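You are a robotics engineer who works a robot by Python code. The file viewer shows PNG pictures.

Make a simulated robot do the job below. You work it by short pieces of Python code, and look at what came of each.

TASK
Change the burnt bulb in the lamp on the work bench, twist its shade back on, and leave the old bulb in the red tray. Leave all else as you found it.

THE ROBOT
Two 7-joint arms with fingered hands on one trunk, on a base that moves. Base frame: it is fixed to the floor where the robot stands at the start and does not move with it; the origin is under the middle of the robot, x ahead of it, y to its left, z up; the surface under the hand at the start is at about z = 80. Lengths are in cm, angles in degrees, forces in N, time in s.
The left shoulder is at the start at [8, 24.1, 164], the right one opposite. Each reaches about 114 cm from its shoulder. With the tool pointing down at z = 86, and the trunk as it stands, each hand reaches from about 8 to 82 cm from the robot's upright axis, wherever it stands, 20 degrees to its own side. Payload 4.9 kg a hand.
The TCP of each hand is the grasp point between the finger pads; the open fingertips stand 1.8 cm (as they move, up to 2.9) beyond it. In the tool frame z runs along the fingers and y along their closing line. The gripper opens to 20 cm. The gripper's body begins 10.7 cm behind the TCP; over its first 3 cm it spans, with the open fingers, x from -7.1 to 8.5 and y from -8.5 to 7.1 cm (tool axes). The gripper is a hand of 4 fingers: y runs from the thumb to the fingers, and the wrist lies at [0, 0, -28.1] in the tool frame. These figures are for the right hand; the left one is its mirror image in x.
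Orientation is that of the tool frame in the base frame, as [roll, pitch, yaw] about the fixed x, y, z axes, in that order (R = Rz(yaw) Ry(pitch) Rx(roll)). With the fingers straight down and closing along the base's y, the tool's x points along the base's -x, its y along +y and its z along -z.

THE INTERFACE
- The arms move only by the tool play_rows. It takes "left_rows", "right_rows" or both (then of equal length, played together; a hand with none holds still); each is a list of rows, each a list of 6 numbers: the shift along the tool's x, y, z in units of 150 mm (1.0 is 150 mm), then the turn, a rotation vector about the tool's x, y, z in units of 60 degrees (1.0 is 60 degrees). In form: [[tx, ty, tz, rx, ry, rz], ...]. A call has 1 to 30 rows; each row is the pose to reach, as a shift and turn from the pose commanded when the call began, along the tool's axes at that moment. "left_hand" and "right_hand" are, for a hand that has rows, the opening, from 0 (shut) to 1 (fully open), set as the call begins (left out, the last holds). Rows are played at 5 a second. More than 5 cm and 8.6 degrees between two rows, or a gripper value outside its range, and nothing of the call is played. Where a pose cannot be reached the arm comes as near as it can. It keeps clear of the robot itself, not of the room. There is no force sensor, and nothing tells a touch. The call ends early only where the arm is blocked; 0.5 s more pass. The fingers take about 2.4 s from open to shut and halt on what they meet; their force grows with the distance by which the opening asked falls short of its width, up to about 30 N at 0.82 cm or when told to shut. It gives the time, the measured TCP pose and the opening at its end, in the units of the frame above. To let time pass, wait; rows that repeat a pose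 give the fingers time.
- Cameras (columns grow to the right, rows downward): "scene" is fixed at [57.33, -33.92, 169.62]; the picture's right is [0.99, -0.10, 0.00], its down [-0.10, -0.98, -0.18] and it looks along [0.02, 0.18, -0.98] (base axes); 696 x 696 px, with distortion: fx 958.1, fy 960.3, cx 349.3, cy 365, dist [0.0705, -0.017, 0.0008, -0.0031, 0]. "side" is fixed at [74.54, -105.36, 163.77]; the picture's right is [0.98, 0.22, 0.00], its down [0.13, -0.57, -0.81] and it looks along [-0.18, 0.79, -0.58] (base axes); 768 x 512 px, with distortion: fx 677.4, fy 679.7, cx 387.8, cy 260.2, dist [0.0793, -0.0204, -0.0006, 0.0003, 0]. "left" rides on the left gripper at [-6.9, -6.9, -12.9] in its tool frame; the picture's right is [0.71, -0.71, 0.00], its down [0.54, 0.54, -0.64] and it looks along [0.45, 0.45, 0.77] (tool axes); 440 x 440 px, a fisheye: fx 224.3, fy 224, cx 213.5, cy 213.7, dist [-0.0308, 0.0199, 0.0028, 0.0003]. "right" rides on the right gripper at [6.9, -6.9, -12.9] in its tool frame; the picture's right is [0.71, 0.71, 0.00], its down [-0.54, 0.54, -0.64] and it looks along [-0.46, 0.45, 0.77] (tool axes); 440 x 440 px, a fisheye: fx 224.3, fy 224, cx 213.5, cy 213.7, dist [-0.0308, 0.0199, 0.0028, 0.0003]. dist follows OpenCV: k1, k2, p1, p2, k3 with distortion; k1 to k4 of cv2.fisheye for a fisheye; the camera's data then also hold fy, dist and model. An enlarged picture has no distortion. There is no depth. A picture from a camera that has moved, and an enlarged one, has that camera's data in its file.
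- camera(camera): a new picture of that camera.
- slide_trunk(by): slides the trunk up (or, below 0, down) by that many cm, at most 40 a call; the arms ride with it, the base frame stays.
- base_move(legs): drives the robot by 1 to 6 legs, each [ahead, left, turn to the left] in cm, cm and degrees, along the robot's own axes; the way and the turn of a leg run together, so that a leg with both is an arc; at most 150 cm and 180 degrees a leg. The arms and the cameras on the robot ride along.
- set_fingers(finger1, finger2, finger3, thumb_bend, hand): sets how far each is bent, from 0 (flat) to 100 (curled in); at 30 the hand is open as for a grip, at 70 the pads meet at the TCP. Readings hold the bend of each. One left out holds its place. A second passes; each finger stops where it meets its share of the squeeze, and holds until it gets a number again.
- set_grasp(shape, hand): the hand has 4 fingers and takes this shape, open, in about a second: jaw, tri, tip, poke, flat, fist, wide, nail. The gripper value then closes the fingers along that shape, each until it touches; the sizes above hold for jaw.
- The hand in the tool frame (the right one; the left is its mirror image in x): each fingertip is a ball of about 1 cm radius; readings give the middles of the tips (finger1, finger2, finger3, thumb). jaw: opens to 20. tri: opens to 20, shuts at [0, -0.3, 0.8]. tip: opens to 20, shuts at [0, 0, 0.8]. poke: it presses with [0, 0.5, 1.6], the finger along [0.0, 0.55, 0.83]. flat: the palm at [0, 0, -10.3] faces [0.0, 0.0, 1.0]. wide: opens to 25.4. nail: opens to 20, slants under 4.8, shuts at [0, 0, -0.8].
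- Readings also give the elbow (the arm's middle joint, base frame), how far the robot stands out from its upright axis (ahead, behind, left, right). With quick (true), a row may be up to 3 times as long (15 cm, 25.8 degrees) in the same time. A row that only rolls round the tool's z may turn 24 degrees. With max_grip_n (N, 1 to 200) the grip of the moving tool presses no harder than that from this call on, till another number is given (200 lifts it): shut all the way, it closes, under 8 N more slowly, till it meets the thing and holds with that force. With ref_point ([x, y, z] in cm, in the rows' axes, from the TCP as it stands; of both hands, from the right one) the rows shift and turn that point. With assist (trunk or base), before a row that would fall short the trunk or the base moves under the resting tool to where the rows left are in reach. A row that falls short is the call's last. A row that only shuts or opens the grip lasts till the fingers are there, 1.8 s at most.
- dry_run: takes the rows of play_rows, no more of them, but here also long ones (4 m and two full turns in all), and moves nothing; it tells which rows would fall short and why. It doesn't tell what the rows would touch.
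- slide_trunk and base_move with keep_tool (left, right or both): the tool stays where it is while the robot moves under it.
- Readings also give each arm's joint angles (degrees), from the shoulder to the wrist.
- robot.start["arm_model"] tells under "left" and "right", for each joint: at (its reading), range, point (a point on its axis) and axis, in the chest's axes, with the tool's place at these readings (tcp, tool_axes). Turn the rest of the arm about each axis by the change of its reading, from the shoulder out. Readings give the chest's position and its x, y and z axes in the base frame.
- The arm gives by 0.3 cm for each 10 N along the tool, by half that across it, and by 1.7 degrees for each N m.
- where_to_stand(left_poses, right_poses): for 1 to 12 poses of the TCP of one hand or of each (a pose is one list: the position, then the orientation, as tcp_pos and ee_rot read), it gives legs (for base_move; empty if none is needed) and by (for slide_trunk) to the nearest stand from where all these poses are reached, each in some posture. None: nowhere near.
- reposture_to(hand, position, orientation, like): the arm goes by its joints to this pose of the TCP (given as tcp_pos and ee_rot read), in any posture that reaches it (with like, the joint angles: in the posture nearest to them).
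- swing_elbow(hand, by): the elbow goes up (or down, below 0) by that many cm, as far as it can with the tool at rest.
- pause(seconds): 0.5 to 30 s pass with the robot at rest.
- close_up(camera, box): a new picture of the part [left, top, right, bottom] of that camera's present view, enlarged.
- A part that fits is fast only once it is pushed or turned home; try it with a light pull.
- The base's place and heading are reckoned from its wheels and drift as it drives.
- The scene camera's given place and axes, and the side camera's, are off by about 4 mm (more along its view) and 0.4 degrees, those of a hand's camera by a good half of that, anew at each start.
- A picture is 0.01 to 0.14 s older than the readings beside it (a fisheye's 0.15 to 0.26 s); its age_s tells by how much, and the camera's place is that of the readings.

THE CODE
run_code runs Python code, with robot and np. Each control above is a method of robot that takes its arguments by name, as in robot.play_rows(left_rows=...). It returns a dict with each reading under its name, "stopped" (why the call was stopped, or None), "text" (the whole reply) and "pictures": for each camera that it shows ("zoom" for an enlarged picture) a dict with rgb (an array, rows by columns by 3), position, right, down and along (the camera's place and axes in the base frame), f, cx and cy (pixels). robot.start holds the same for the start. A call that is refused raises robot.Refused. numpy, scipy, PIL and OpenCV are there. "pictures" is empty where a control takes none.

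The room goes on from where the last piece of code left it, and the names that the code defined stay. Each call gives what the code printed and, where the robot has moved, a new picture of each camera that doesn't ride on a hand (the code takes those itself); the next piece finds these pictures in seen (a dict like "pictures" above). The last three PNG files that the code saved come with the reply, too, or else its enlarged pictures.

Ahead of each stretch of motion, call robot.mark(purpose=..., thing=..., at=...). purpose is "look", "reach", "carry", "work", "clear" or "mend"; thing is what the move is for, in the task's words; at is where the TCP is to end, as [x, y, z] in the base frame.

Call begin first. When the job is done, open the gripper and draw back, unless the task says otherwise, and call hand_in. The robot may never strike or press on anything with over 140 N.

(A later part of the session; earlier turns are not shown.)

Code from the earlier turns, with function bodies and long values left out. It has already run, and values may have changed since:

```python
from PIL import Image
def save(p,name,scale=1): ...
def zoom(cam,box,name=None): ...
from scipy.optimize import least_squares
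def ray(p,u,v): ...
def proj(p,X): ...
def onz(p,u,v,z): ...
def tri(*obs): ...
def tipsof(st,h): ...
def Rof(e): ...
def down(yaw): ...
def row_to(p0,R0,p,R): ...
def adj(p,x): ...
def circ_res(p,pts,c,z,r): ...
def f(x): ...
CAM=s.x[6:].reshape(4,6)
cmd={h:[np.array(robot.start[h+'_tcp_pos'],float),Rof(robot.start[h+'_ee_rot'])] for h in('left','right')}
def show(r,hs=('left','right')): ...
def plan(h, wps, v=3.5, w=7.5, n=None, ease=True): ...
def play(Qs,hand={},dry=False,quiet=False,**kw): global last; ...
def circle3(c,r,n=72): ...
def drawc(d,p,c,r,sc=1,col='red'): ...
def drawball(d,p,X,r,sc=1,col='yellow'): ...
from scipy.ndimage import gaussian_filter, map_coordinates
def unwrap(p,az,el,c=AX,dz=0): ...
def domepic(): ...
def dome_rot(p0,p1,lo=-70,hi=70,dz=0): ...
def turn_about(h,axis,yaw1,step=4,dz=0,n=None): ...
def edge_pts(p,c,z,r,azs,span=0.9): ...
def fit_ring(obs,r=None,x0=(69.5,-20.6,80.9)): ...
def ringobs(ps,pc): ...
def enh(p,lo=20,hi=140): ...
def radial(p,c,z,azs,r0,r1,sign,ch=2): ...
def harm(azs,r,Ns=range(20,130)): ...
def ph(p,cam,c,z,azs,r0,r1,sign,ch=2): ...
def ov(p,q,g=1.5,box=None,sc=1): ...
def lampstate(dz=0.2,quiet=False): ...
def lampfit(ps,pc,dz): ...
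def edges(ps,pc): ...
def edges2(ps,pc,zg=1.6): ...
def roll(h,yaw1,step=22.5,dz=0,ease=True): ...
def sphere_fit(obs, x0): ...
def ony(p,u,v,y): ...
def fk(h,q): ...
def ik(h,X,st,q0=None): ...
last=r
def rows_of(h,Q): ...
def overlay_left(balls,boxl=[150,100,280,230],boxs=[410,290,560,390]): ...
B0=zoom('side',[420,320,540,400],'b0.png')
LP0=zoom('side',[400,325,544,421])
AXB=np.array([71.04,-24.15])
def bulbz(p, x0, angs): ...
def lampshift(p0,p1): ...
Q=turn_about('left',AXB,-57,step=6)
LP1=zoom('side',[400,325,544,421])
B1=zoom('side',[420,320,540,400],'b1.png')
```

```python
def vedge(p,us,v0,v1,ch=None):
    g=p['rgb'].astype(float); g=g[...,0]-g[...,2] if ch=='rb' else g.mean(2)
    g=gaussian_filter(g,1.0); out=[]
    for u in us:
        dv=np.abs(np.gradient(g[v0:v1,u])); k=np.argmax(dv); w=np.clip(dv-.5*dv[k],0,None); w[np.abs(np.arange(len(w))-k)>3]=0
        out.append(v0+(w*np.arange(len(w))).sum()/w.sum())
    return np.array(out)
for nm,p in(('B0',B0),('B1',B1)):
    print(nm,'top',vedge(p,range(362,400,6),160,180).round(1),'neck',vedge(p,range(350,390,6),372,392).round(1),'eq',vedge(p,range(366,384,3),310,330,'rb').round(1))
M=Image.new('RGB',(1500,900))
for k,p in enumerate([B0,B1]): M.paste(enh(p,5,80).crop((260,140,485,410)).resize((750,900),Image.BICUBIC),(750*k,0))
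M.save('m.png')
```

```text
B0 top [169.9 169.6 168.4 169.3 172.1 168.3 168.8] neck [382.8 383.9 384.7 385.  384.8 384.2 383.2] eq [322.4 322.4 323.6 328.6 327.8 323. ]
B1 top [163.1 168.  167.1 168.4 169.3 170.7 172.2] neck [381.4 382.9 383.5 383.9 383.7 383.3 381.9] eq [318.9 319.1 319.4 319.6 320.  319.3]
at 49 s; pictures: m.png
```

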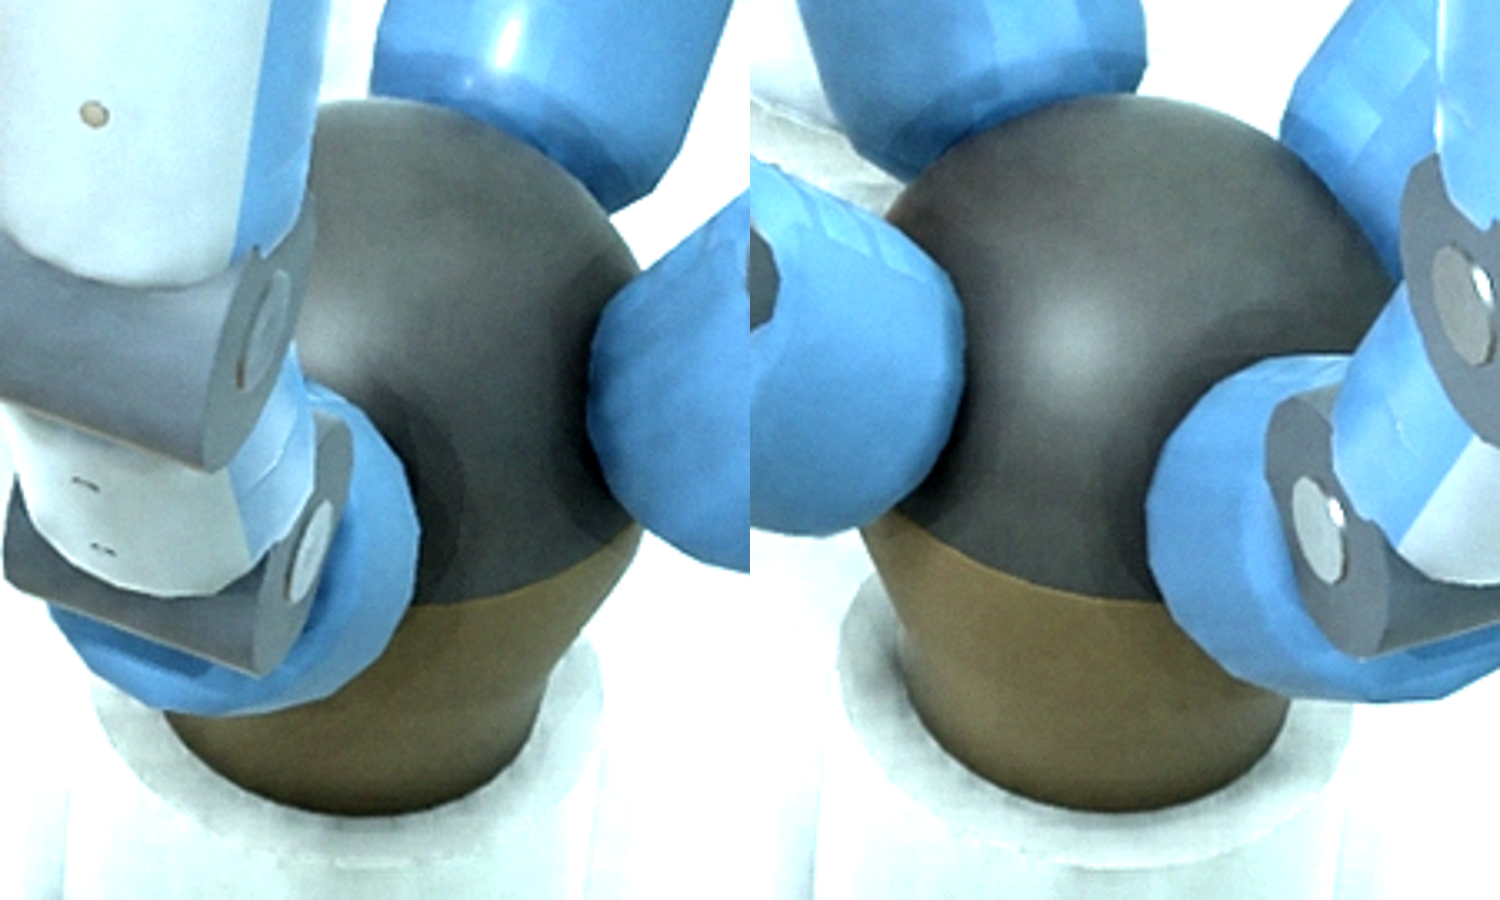

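```python
AXB=np.array([71.07,-24.13])
Q=turn_about('left',AXB,93,step=12.5,dz=0.22)
play({'left':Q},quick=True)
LP2=zoom('side',[400,325,544,421]); print(lampshift(LP0,LP2))
B2=zoom('side',[420,320,540,400],'b1.png'); H2=zoom('left',[150,120,280,250],'h1.png')
print('neck',vedge(B2,range(350,390,6),365,392).round(1))
```

```text
t 52.0 stopped None
  left tcp_pos [70.81, -24.29, 88.53]
  left ee_rot [179.8, -0.1, 92.8]
  left width 2.98
  left bend [66.0, 64.0, 63.0, 64.0]
  left fingertips [[-2.08, -0.03, 0.67], [0.11, 2.48, 0.83], [2.78, -0.02, 0.81], [-0.01, -2.26, 0.79]]
  left joint angles [-12.0, 27.7, -6.5, 55.0, 2.9, -82.1, 29.9]
  left elbow [34.29, -5.93, 126.45]
["left joints allow a turn about the tool's z of: [220.0, -150.0]"] [0.39, -19.02, 164.04]
[ 0.    0.    0.   -1.36]
neck [377.3 378.3 379.1 379.4 379.3 381.  379.5]
at 52 s; pictures: scene, side, b1.png, h1.png
```

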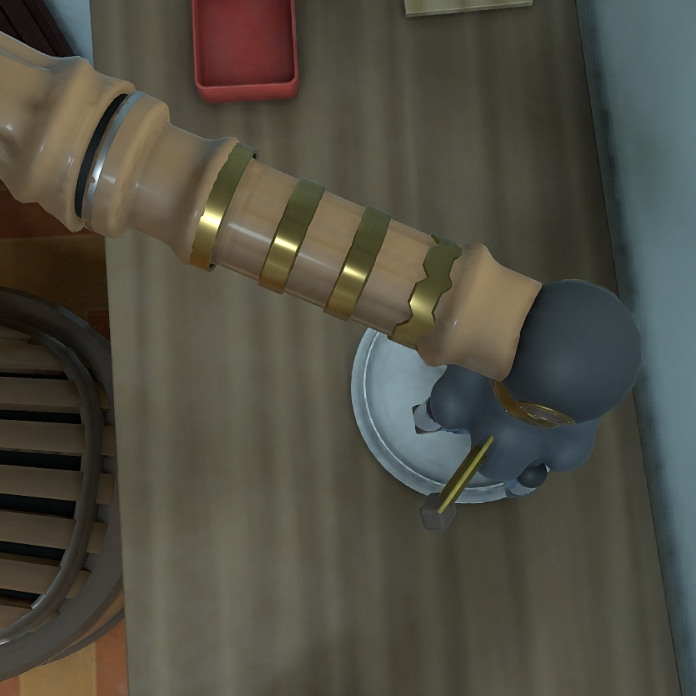

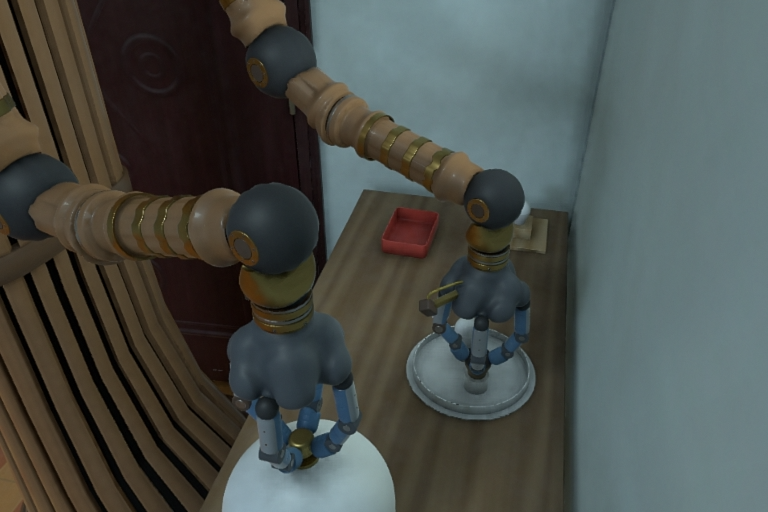

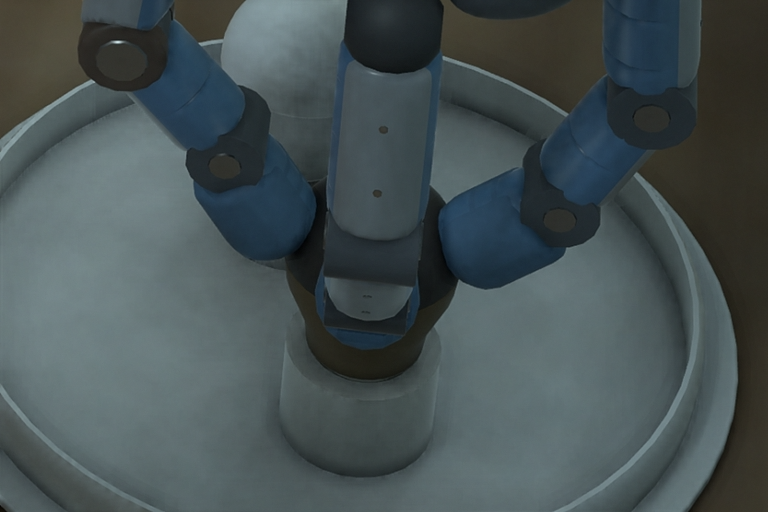

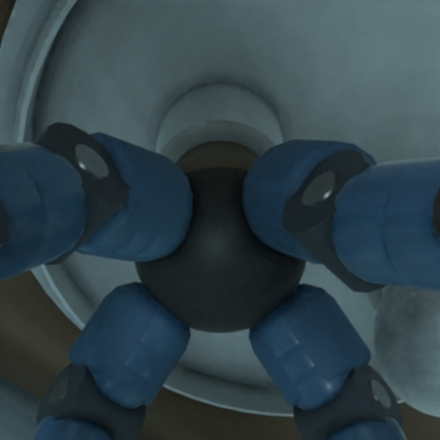

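```python
Q=turn_about('left',AXB,233,step=14,dz=0.17)
play({'left':Q},quick=True)
LP3=zoom('side',[400,325,544,421]); print(lampshift(LP0,LP3))
B3=zoom('side',[420,320,540,400],'b1.png'); H3=zoom('left',[150,120,280,250],'h1.png')
print('neck',vedge(B3,range(350,390,6),360,392).round(1))
enh(B3,5,110).crop((260,300,485,430)).resize((1125,650),Image.BICUBIC).save('m.png')
```

```text
t 54.5 stopped None
  left tcp_pos [71.18, -23.91, 88.77]
  left ee_rot [-179.9, 0.0, -126.9]
  left width 2.91
  left bend [66.0, 64.0, 64.0, 64.0]
  left fingertips [[-2.25, -0.12, 0.74], [-0.02, 2.34, 0.8], [2.59, 0.04, 0.75], [-0.01, -2.26, 0.79]]
  left joint angles [-25.4, 28.5, 18.9, 55.1, -8.9, -82.1, 162.6]
  left elbow [33.04, -9.38, 126.43]
["left joints allow a turn about the tool's z of: [360.0, -10.0]"] [0.42, -18.99, 164.04]
[ 0.   -0.   -0.   -0.37]
neck [372.6 374.2 374.8 382.2 382.2 381.4 380.2]
at 54 s; pictures: scene, side, b1.png, h1.png, m.png
```

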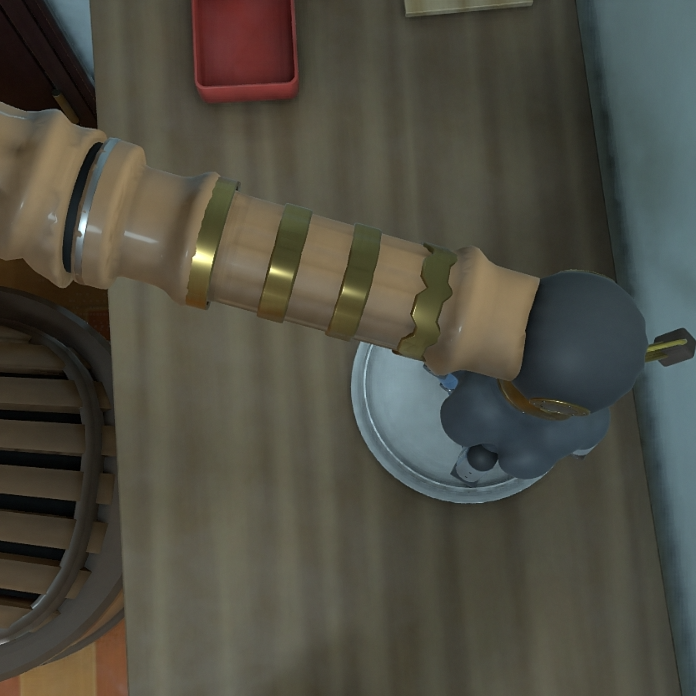

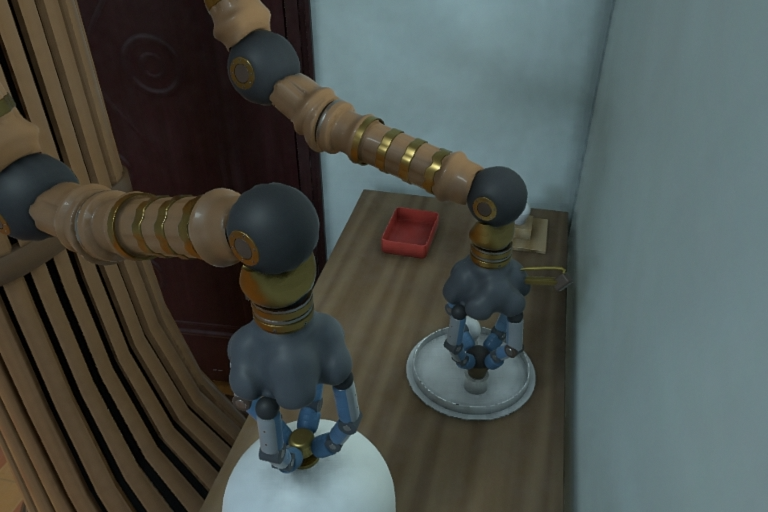

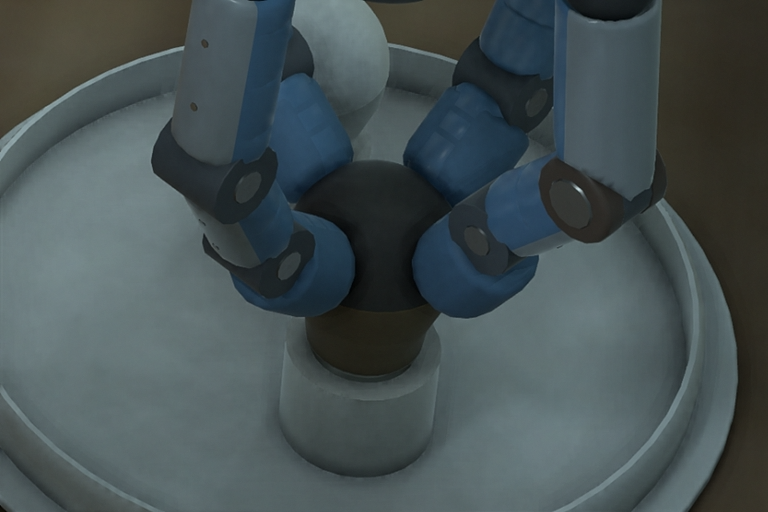

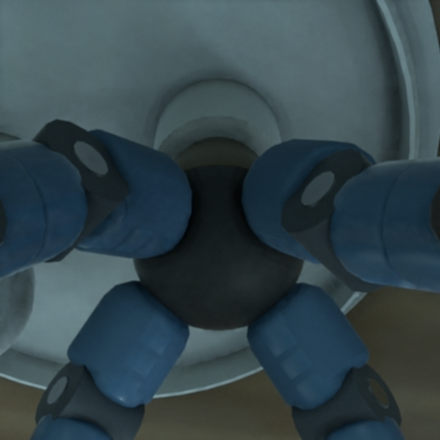

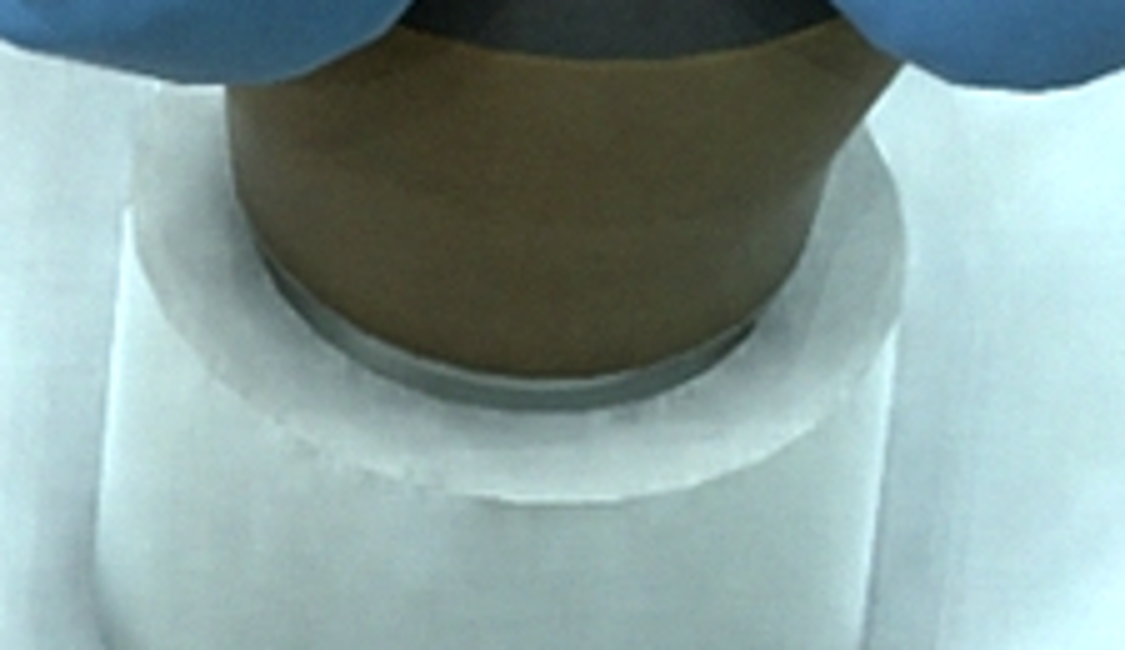

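```python
C0=np.array([71.1,-24.07])
play({'left':np.array([[C0[0],C0[1],89.0,233]])},hand={'left':0.235},quiet=True)
print(last['left_width'])
Q=roll('left',-105,step=23.5)
Q=np.vstack([Q,[C0[0],C0[1],88.3,-105],[C0[0],C0[1],87.85,-105]])
play({'left':Q})
B4=zoom('side',[420,320,540,400],'b0.png'); print('neck',vedge(B4,range(350,390,6),360,379).round(1))
H4=zoom('left',[150,120,280,250],'h0.png')
```

```text
3.33
t 59.6 stopped None
  left tcp_pos [71.13, -23.87, 87.89]
  left ee_rot [179.9, 0.0, -105.1]
  left width 4.72
  left bend [61.0, 61.0, 61.0, 61.0]
  left fingertips [[-3.34, 0.03, 0.76], [0.03, 3.29, 0.83], [3.23, 0.03, 0.84], [0.08, -3.31, 0.74]]
  left joint angles [6.3, 32.0, -42.6, 53.9, 21.3, -79.2, -157.9]
  left elbow [38.24, -0.63, 127.51]
["left joints allow a turn about the tool's z of: [20.0, -350.0]"] [0.41, -19.0, 163.87]
neck [372.8 374.5 375.4 375.5 375.3 374.5 373.4]
at 60 s; pictures: scene, side, b0.png, h0.png
```

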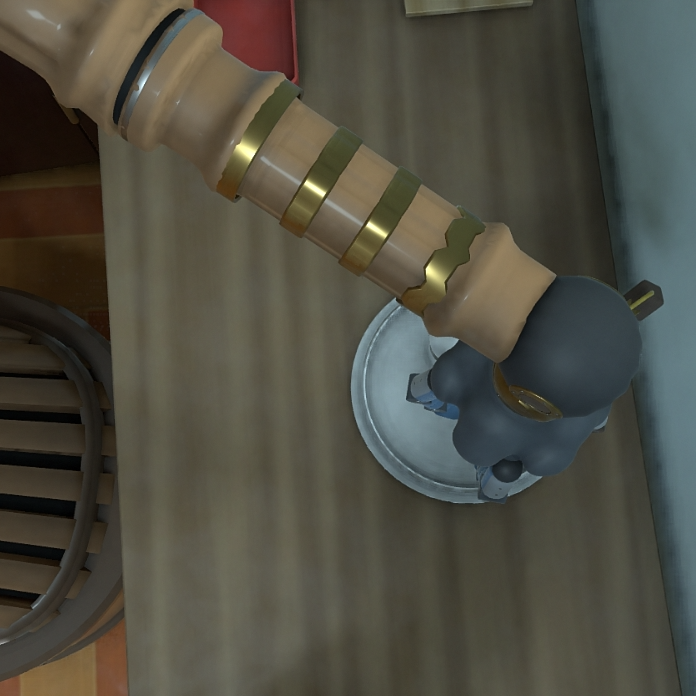

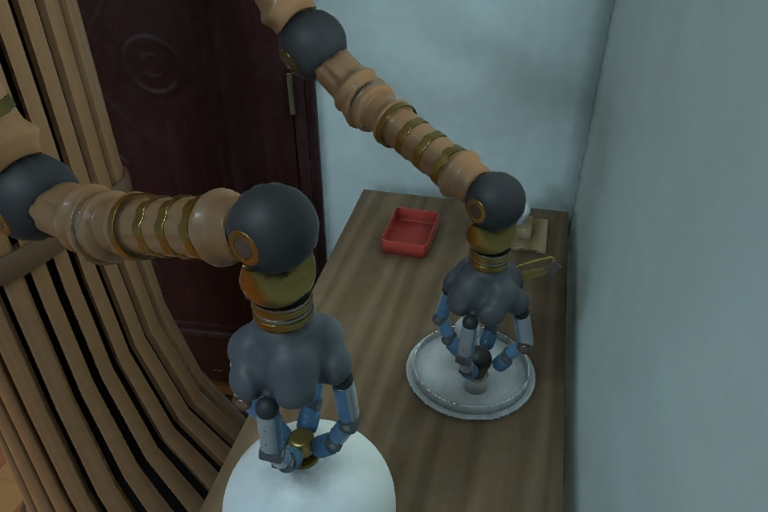

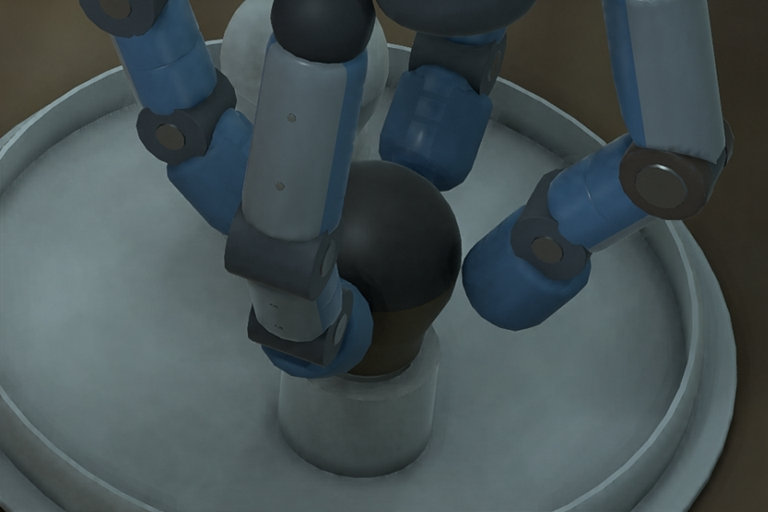

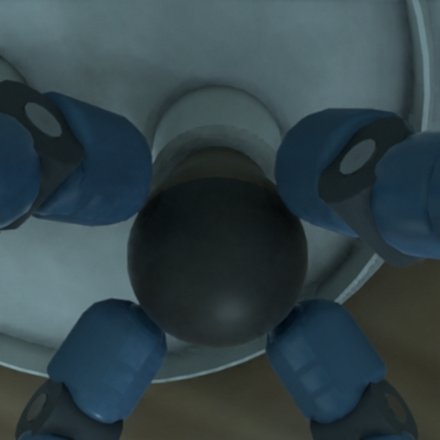

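```python
play({'left':np.array([[71.05,-24.12,87.85,-105]])},hand={'left':0.0},max_grip_n=15)
T=tipsof(last,'left'); print(T.mean(0).round(2))
ft=np.array(last['left_fingertips']); offt=np.array([(ft[0,0]+ft[2,0])/2,(ft[1,1]+ft[3,1])/2,0]); print(offt)
AXB=cmd['left'][0][:2]+cmd['left'][1].apply(offt)[:2]*0.7; print(AXB)
Q=turn_about('left',AXB,65,step=14.2,dz=0.12)
play({'left':Q},quick=True)
B5=zoom('side',[420,320,540,400],'b1.png'); print('neck',vedge(B5,range(350,390,6),355,377).round(1))
H5=zoom('left',[150,120,280,250],'h1.png')
LP4=zoom('side',[400,325,544,421]); print(lampshift(LP0,LP4))
enh(B5,5,110).crop((260,300,485,430)).resize((1125,650),Image.BICUBIC).save('m.png')
```

```text
t 60.9 stopped None
  left tcp_pos [71.08, -23.9, 87.9]
  left ee_rot [-180.0, 0.0, -105.1]
  left width 3.69
  left bend [64.0, 63.0, 63.0, 63.0]
  left fingertips [[-2.6, -0.04, 0.69], [-0.01, 2.61, 0.77], [2.84, -0.01, 0.7], [-0.09, -2.68, 0.76]]
  left joint angles [6.3, 31.9, -42.6, 54.1, 21.2, -79.2, -157.8]
  left elbow [37.63, -0.55, 127.72]
["left joints allow a turn about the tool's z of: [20.0, -350.0]"] [0.42, -18.99, 163.87]
[ 71.1  -23.94  87.17]
[ 0.12  -0.035  0.   ]
[ 71.05192438 -24.20747884]
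t 63.9 stopped None
  left tcp_pos [70.9, -24.05, 88.12]
  left ee_rot [-179.9, -0.1, 65.4]
  left width 3.69
  left bend [64.0, 64.0, 63.0, 62.0]
  left fingertips [[-2.44, -0.03, 0.77], [0.04, 2.63, 0.75], [2.84, -0.01, 0.7], [-0.09, -2.68, 0.76]]
  left joint angles [-9.5, 28.1, -11.0, 54.0, 5.1, -81.7, 3.5]
  left elbow [34.87, -5.32, 126.3]
["left joints allow a turn about the tool's z of: [190.0, -180.0]"] [0.41, -18.99, 163.87]
neck [368.3 369.5 370.2 370.5 370.4 369.6 368.4]
[ 0.01 -0.02 -0.01 -2.79]
at 64 s; pictures: scene, side, b1.png, h1.png, m.png
```

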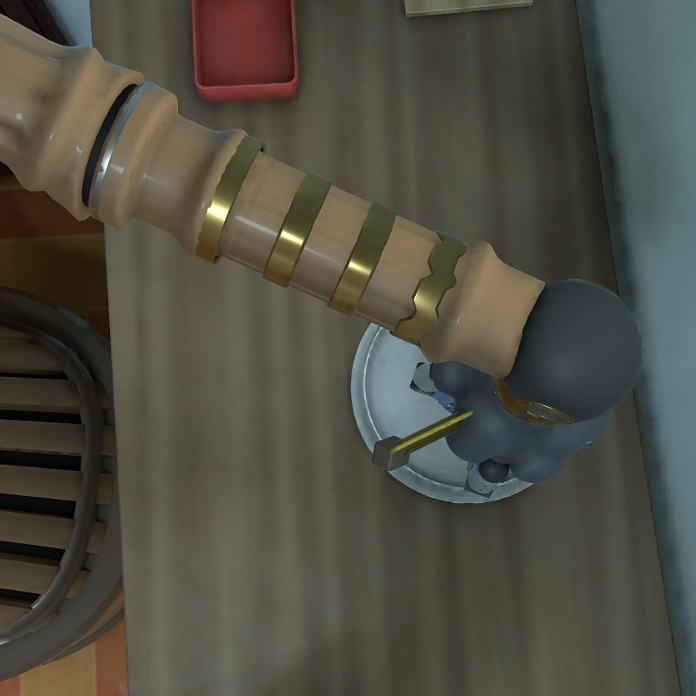

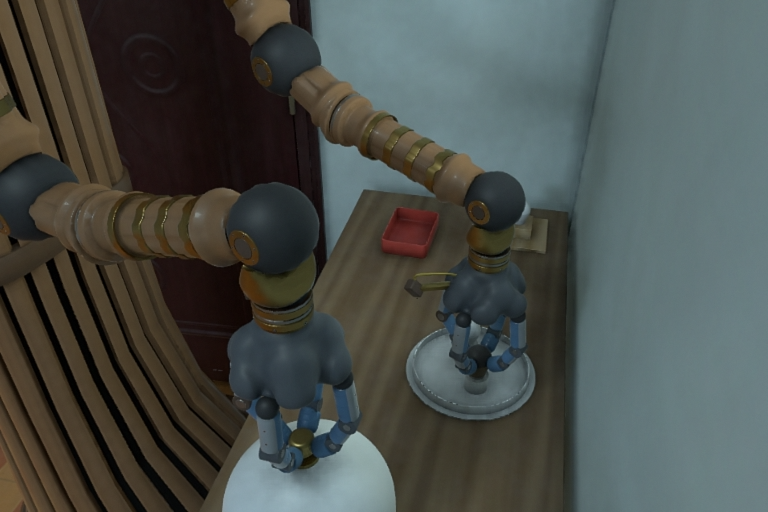

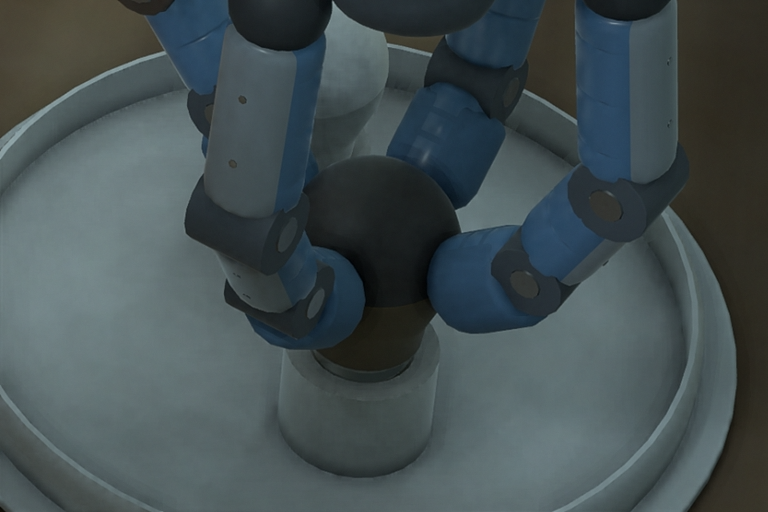

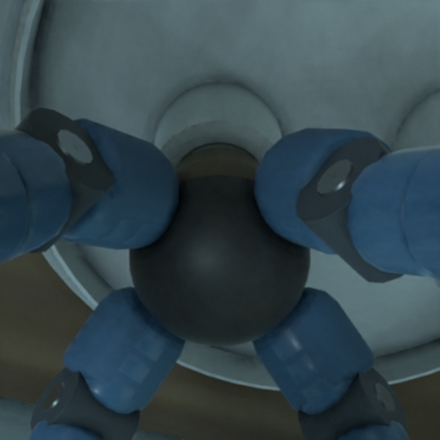

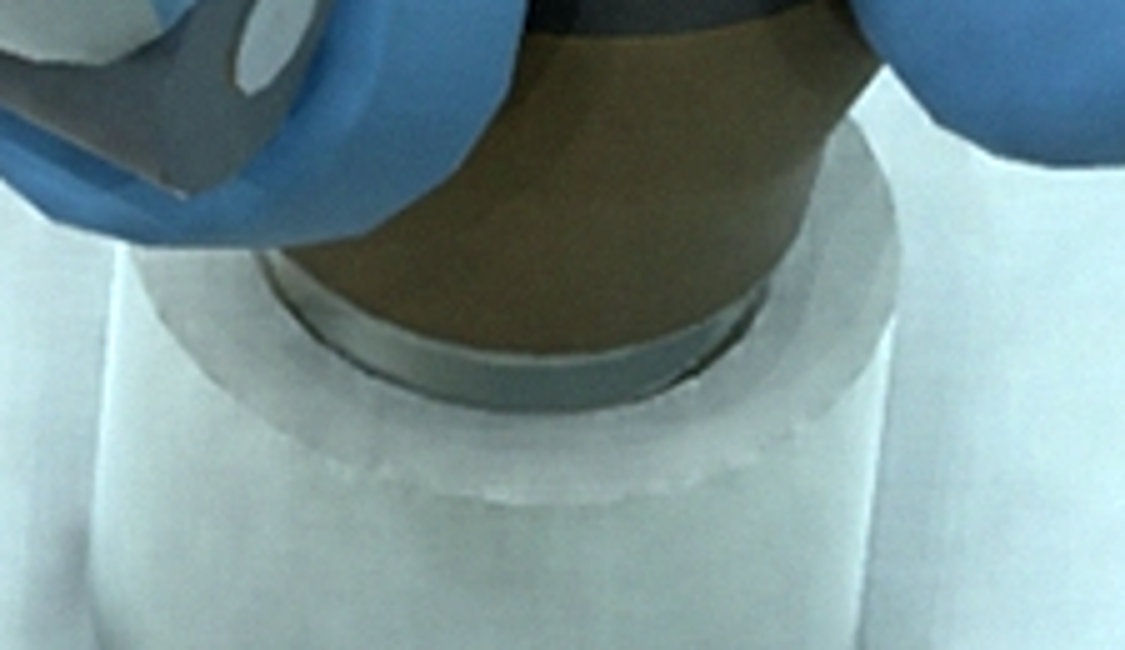

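```python
Q=turn_about('left',AXB,233,step=14,dz=0.13)
play({'left':Q},quick=True)
B6=zoom('side',[420,320,540,400],'b1.png'); print('neck',vedge(B6,range(350,390,6),355,375).round(1))
H6=zoom('left',[150,120,280,250],'h1.png')
enh(B6,5,110).crop((260,300,485,430)).resize((1125,650),Image.BICUBIC).save('m.png')
```

```text
t 66.8 stopped None
  left tcp_pos [70.92, -23.9, 88.24]
  left ee_rot [-179.7, 0.2, -126.9]
  left width 3.73
  left bend [64.0, 64.0, 64.0, 62.0]
  left fingertips [[-2.65, 0.03, 0.68], [-0.01, 2.62, 0.62], [2.67, 0.03, 0.65], [-0.02, -2.67, 0.73]]
  left joint angles [-24.4, 28.0, 16.7, 55.0, -8.0, -81.7, 163.5]
  left elbow [32.93, -9.09, 126.17]
["left joints allow a turn about the tool's z of: [360.0, -10.0]"] [0.36, -19.02, 163.84]
neck [363.6 365.  365.6 366.1 366.1 365.4 364.3]
at 67 s; pictures: scene, side, b1.png, h1.png, m.png
```

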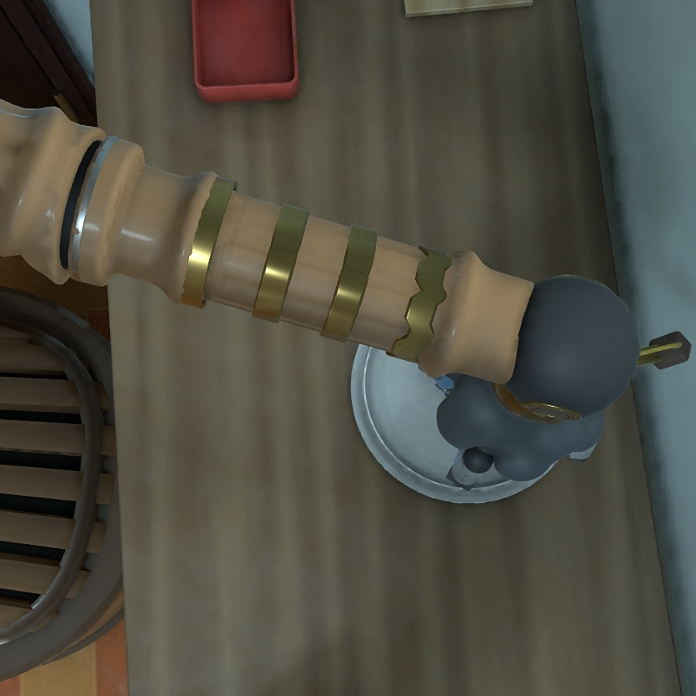

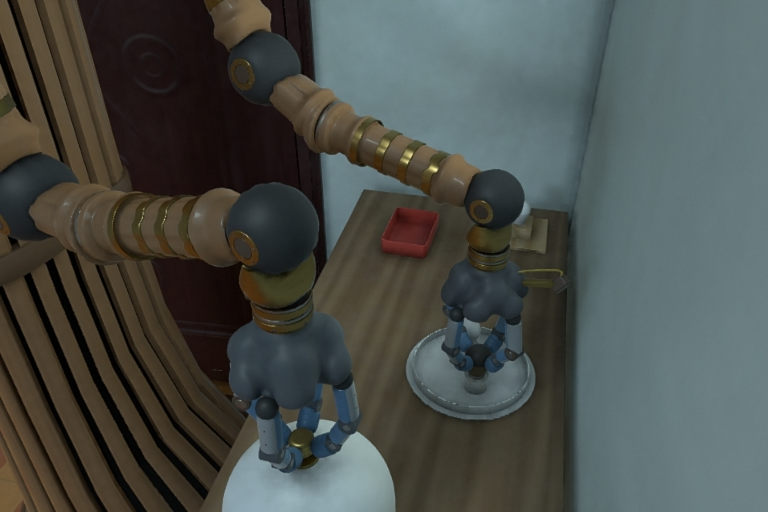

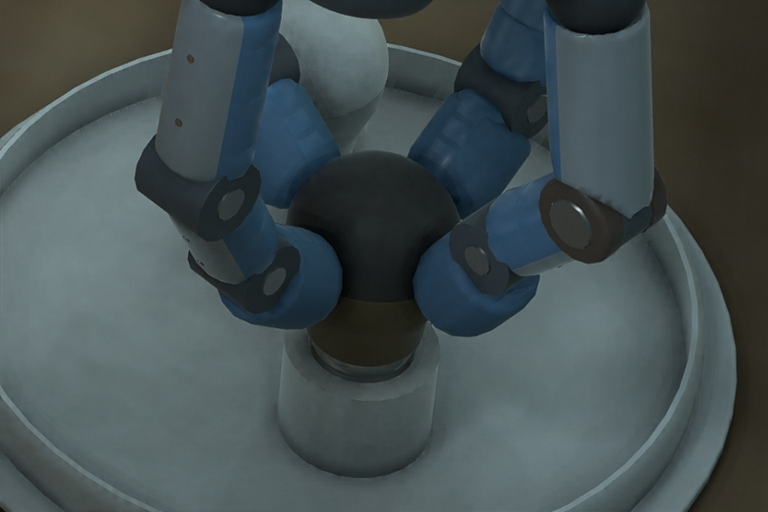

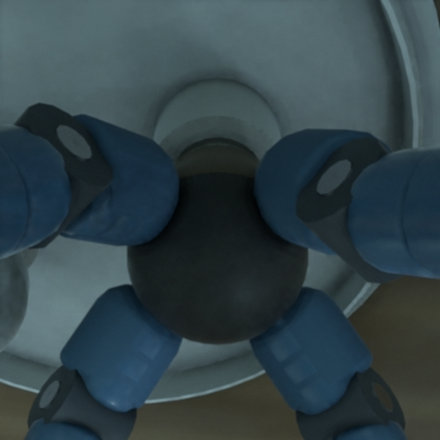

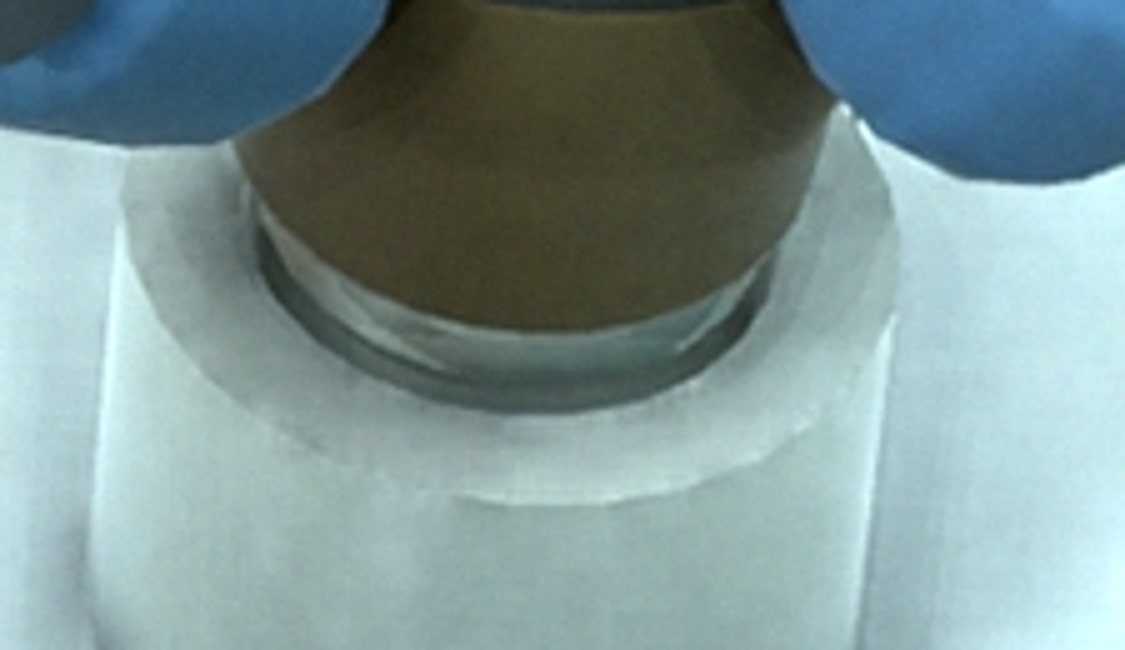

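```python
p=cmd['left'][0].copy(); print(p)
play({'left':np.array([[p[0],p[1],p[2]+dz,233] for dz in(0.18,0.35)])})
B7=zoom('side',[420,320,540,400],'b1.png'); print('neck',vedge(B7,range(350,390,6),345,370).round(1))
LP5=zoom('side',[400,325,544,421]); print(lampshift(LP4,LP5))
enh(B7,5,110).crop((260,300,485,430)).resize((1125,650),Image.BICUBIC).save('m.png')
```

```text
[ 71.08291027 -24.12564899  88.1       ]
t 67.7 stopped None
  left tcp_pos [70.92, -23.95, 88.43]
  left ee_rot [-179.9, 0.2, -127.2]
  left width 3.74
  left bend [64.0, 64.0, 64.0, 62.0]
  left fingertips [[-2.65, 0.03, 0.68], [-0.01, 2.62, 0.62], [2.61, -0.06, 0.64], [-0.02, -2.67, 0.73]]
  left joint angles [-24.6, 27.8, 16.6, 55.6, -7.9, -82.1, 163.3]
  left elbow [32.49, -9.08, 126.05]
["left joints allow a turn about the tool's z of: [360.0, -10.0]"] [0.43, -19.05, 163.83]
neck [366.4 367.1 367.8 367.4 366.8 365.6 363.9]
[-0.   -0.1  -0.07  1.43]
at 68 s; pictures: scene, side, b1.png, m.png
```

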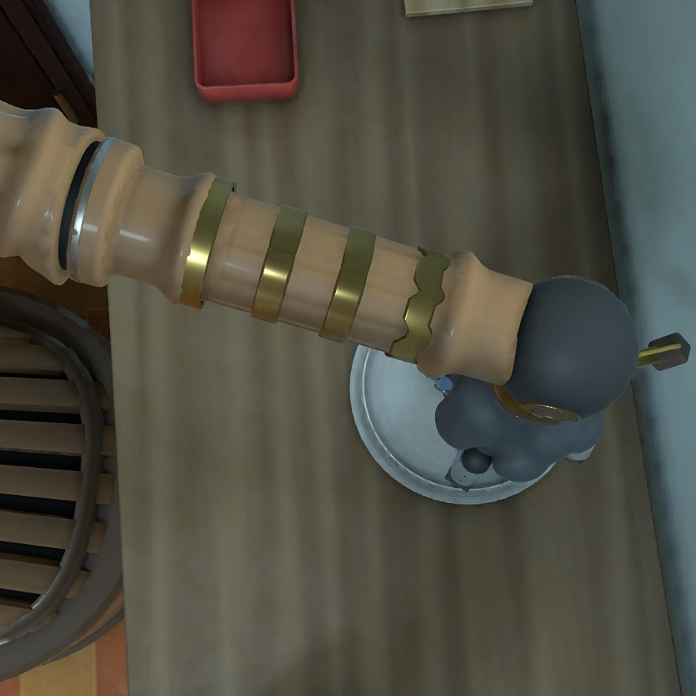

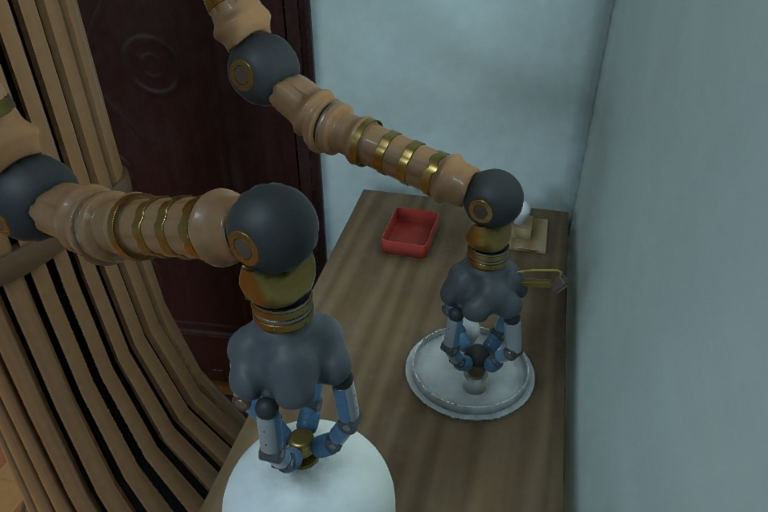

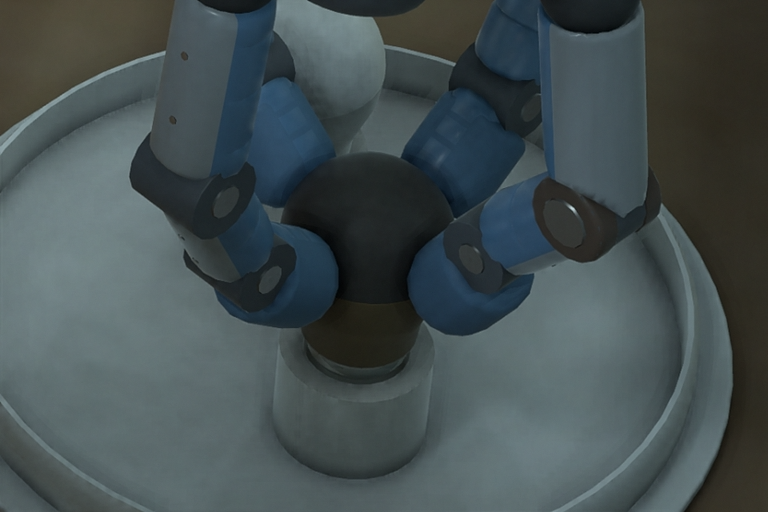

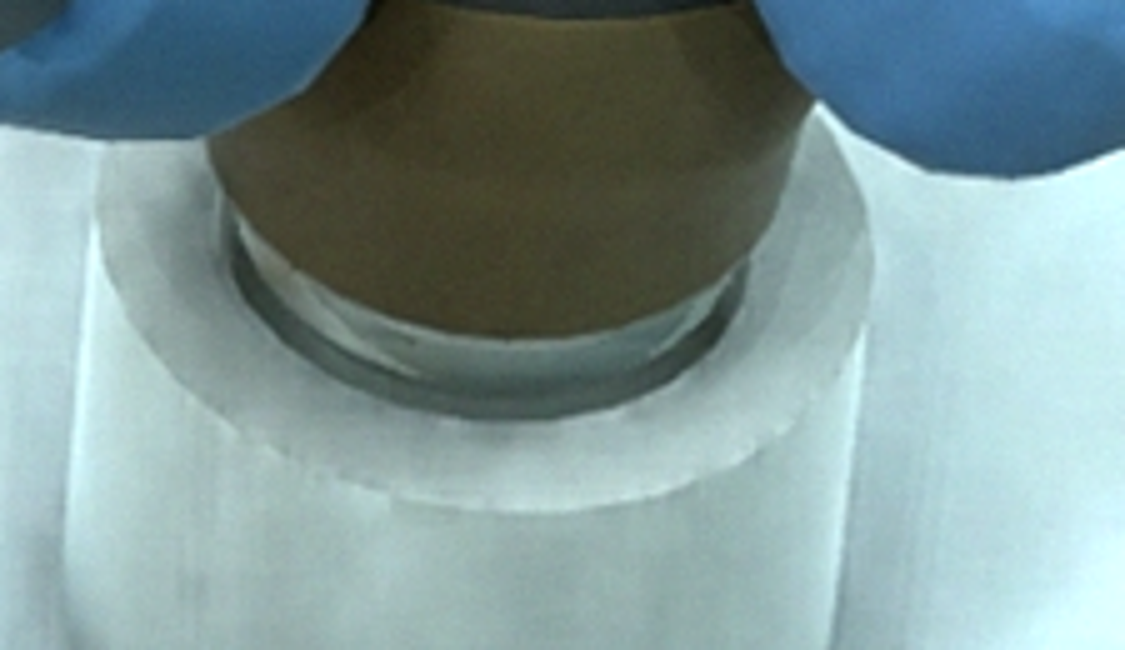

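```python
C0=np.array([70.98,-24.15])
play({'left':np.array([[C0[0],C0[1],88.4,233],[C0[0],C0[1],88.5,233]])},hand={'left':0.235},quiet=True)
print(last['left_width'])
Q=roll('left',-15,step=23.5); Q[:,2]=89.2
Q=np.vstack([[C0[0],C0[1],89.2,233],Q,[C0[0],C0[1],88.6,-15],[C0[0],C0[1],88.15,-15]])
play({'left':Q},quiet=True)
play({'left':Q[-1:]},hand={'left':0.0},max_grip_n=15)
B8=zoom('side',[420,320,540,400],'b0.png'); print('neck',vedge(B8,range(350,390,6),350,372).round(1))
ft=np.array(last['left_fingertips']); offt=np.array([(ft[0,0]+ft[2,0])/2,(ft[1,1]+ft[3,1])/2,0]); print(offt)
AXB=cmd['left'][0][:2]+cmd['left'][1].apply(offt)[:2]*0.7; print(AXB)
Q=turn_about('left',AXB,125,step=14,dz=0.06)
play({'left':Q},quick=True)
B9=zoom('side',[420,320,540,400],'b1.png'); print('neck',vedge(B9,range(350,390,6),350,372).round(1))
enh(B9,5,110).crop((260,300,485,430)).resize((1125,650),Image.BICUBIC).save('m.png')
```

```text
4.42
t 73.5 stopped None
  left tcp_pos [70.86, -23.98, 88.17]
  left ee_rot [-179.9, -0.1, -15.0]
  left width 3.65
  left bend [63.0, 63.0, 64.0, 63.0]
  left fingertips [[-2.84, 0.02, 0.74], [0.08, 2.79, 0.82], [2.68, -0.08, 0.78], [-0.01, -2.6, 0.69]]
  left joint angles [-1.6, 29.1, -25.7, 54.7, 12.2, -81.4, -72.6]
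  left elbow [35.91, -3.06, 126.82]
["left joints allow a turn about the tool's z of: [110.0, -260.0]"] [0.39, -19.02, 163.84]
neck [366.7 367.2 367.5 367.3 366.9 365.7 364. ]
[-0.08   0.095  0.   ]
[ 70.90869669 -24.1997402 ]
t 76.0 stopped None
  left tcp_pos [70.84, -24.12, 88.21]
  left ee_rot [180.0, -0.1, 125.3]
  left width 3.69
  left bend [63.0, 63.0, 64.0, 63.0]
  left fingertips [[-2.69, 0.01, 0.71], [-0.07, 2.69, 0.8], [2.63, -0.1, 0.79], [-0.01, -2.6, 0.69]]
  left joint angles [-15.3, 27.3, -0.4, 55.4, 0.1, -82.4, 60.7]
  left elbow [33.67, -6.56, 125.76]
["left joints allow a turn about the tool's z of: [250.0, -120.0]"] [0.39, -19.03, 163.83]
neck [365.9 366.6 367.  366.8 366.5 365.  363.4]
at 76 s; pictures: scene, side, b0.png, b1.png, m.png
```

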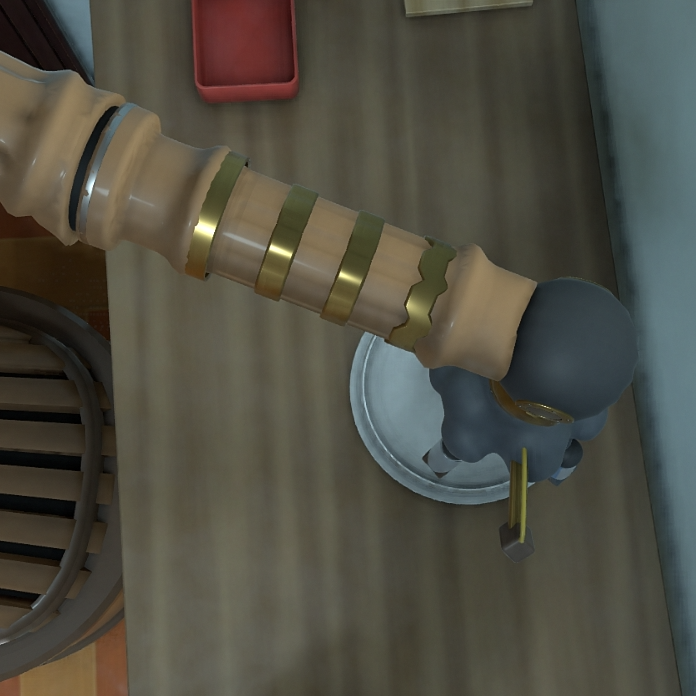

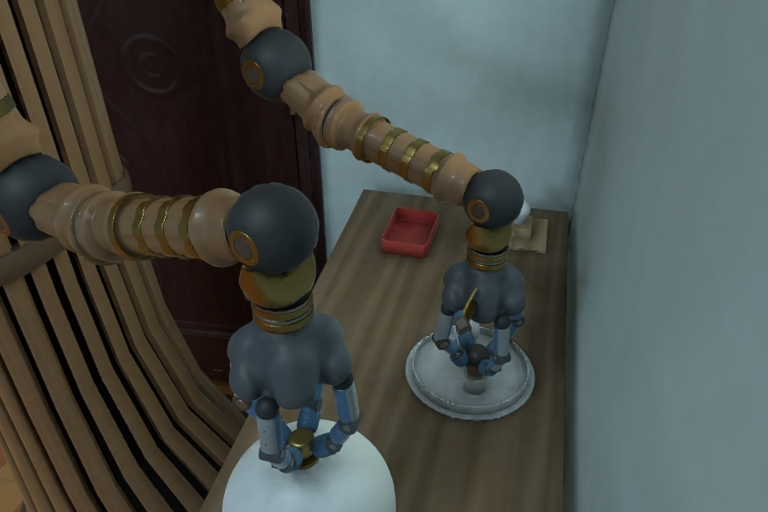

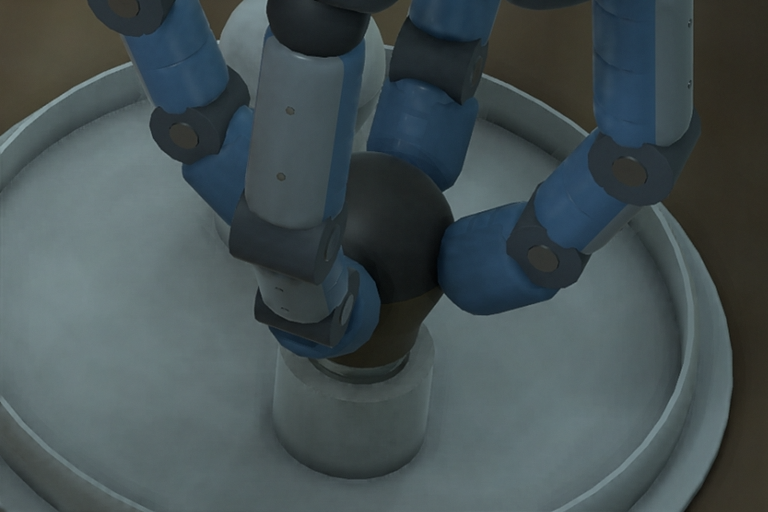

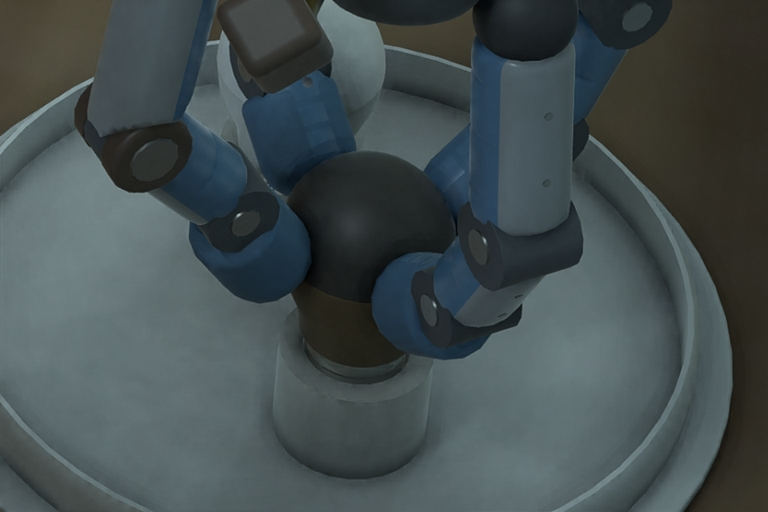

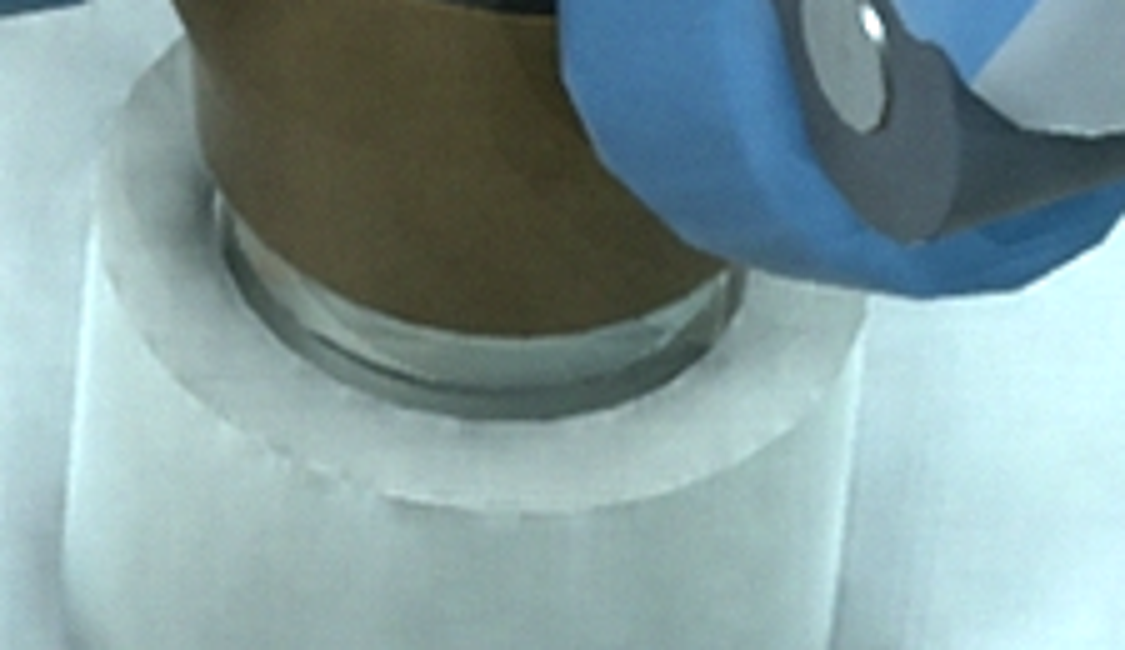

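```python
p=cmd['left'][0].copy(); print(p); SOCK_cmd=AXB.copy(); TOPZ=p[2]
SOCK_meas=tipsof(last,'left').mean(0); print(SOCK_meas)
robot.mark(purpose='carry',thing='burnt bulb',at=[52,17,88])
play({'left':np.array([[p[0],p[1],p[2]+dz,125] for dz in(0.25,0.6,1.0)])})
B10=zoom('side',[420,320,540,400],'b1.png')
T1=zoom('side',[350,190,470,270],'t1.png'); T2=zoom('scene',[185,0,305,120],'t2.png')
```

```text
[ 70.8221028  -24.19201052  88.21      ]
[ 70.85947109 -24.14750001  87.46244005]
t 77.1 stopped None
  left tcp_pos [70.75, -24.09, 89.26]
  left ee_rot [-180.0, 0.0, 125.1]
  left width 3.69
  left bend [63.0, 63.0, 64.0, 63.0]
  left fingertips [[-2.69, 0.01, 0.71], [-0.07, 2.69, 0.8], [2.6, -0.08, 0.84], [-0.01, -2.6, 0.69]]
  left joint angles [-15.2, 26.9, -0.5, 57.3, 0.2, -83.9, 60.3]
  left elbow [33.69, -6.52, 126.04]
["left joints allow a turn about the tool's z of: [250.0, -120.0]"] [0.38, -19.03, 163.84]
at 77 s; pictures: scene, side, b1.png, t1.png, t2.png
```

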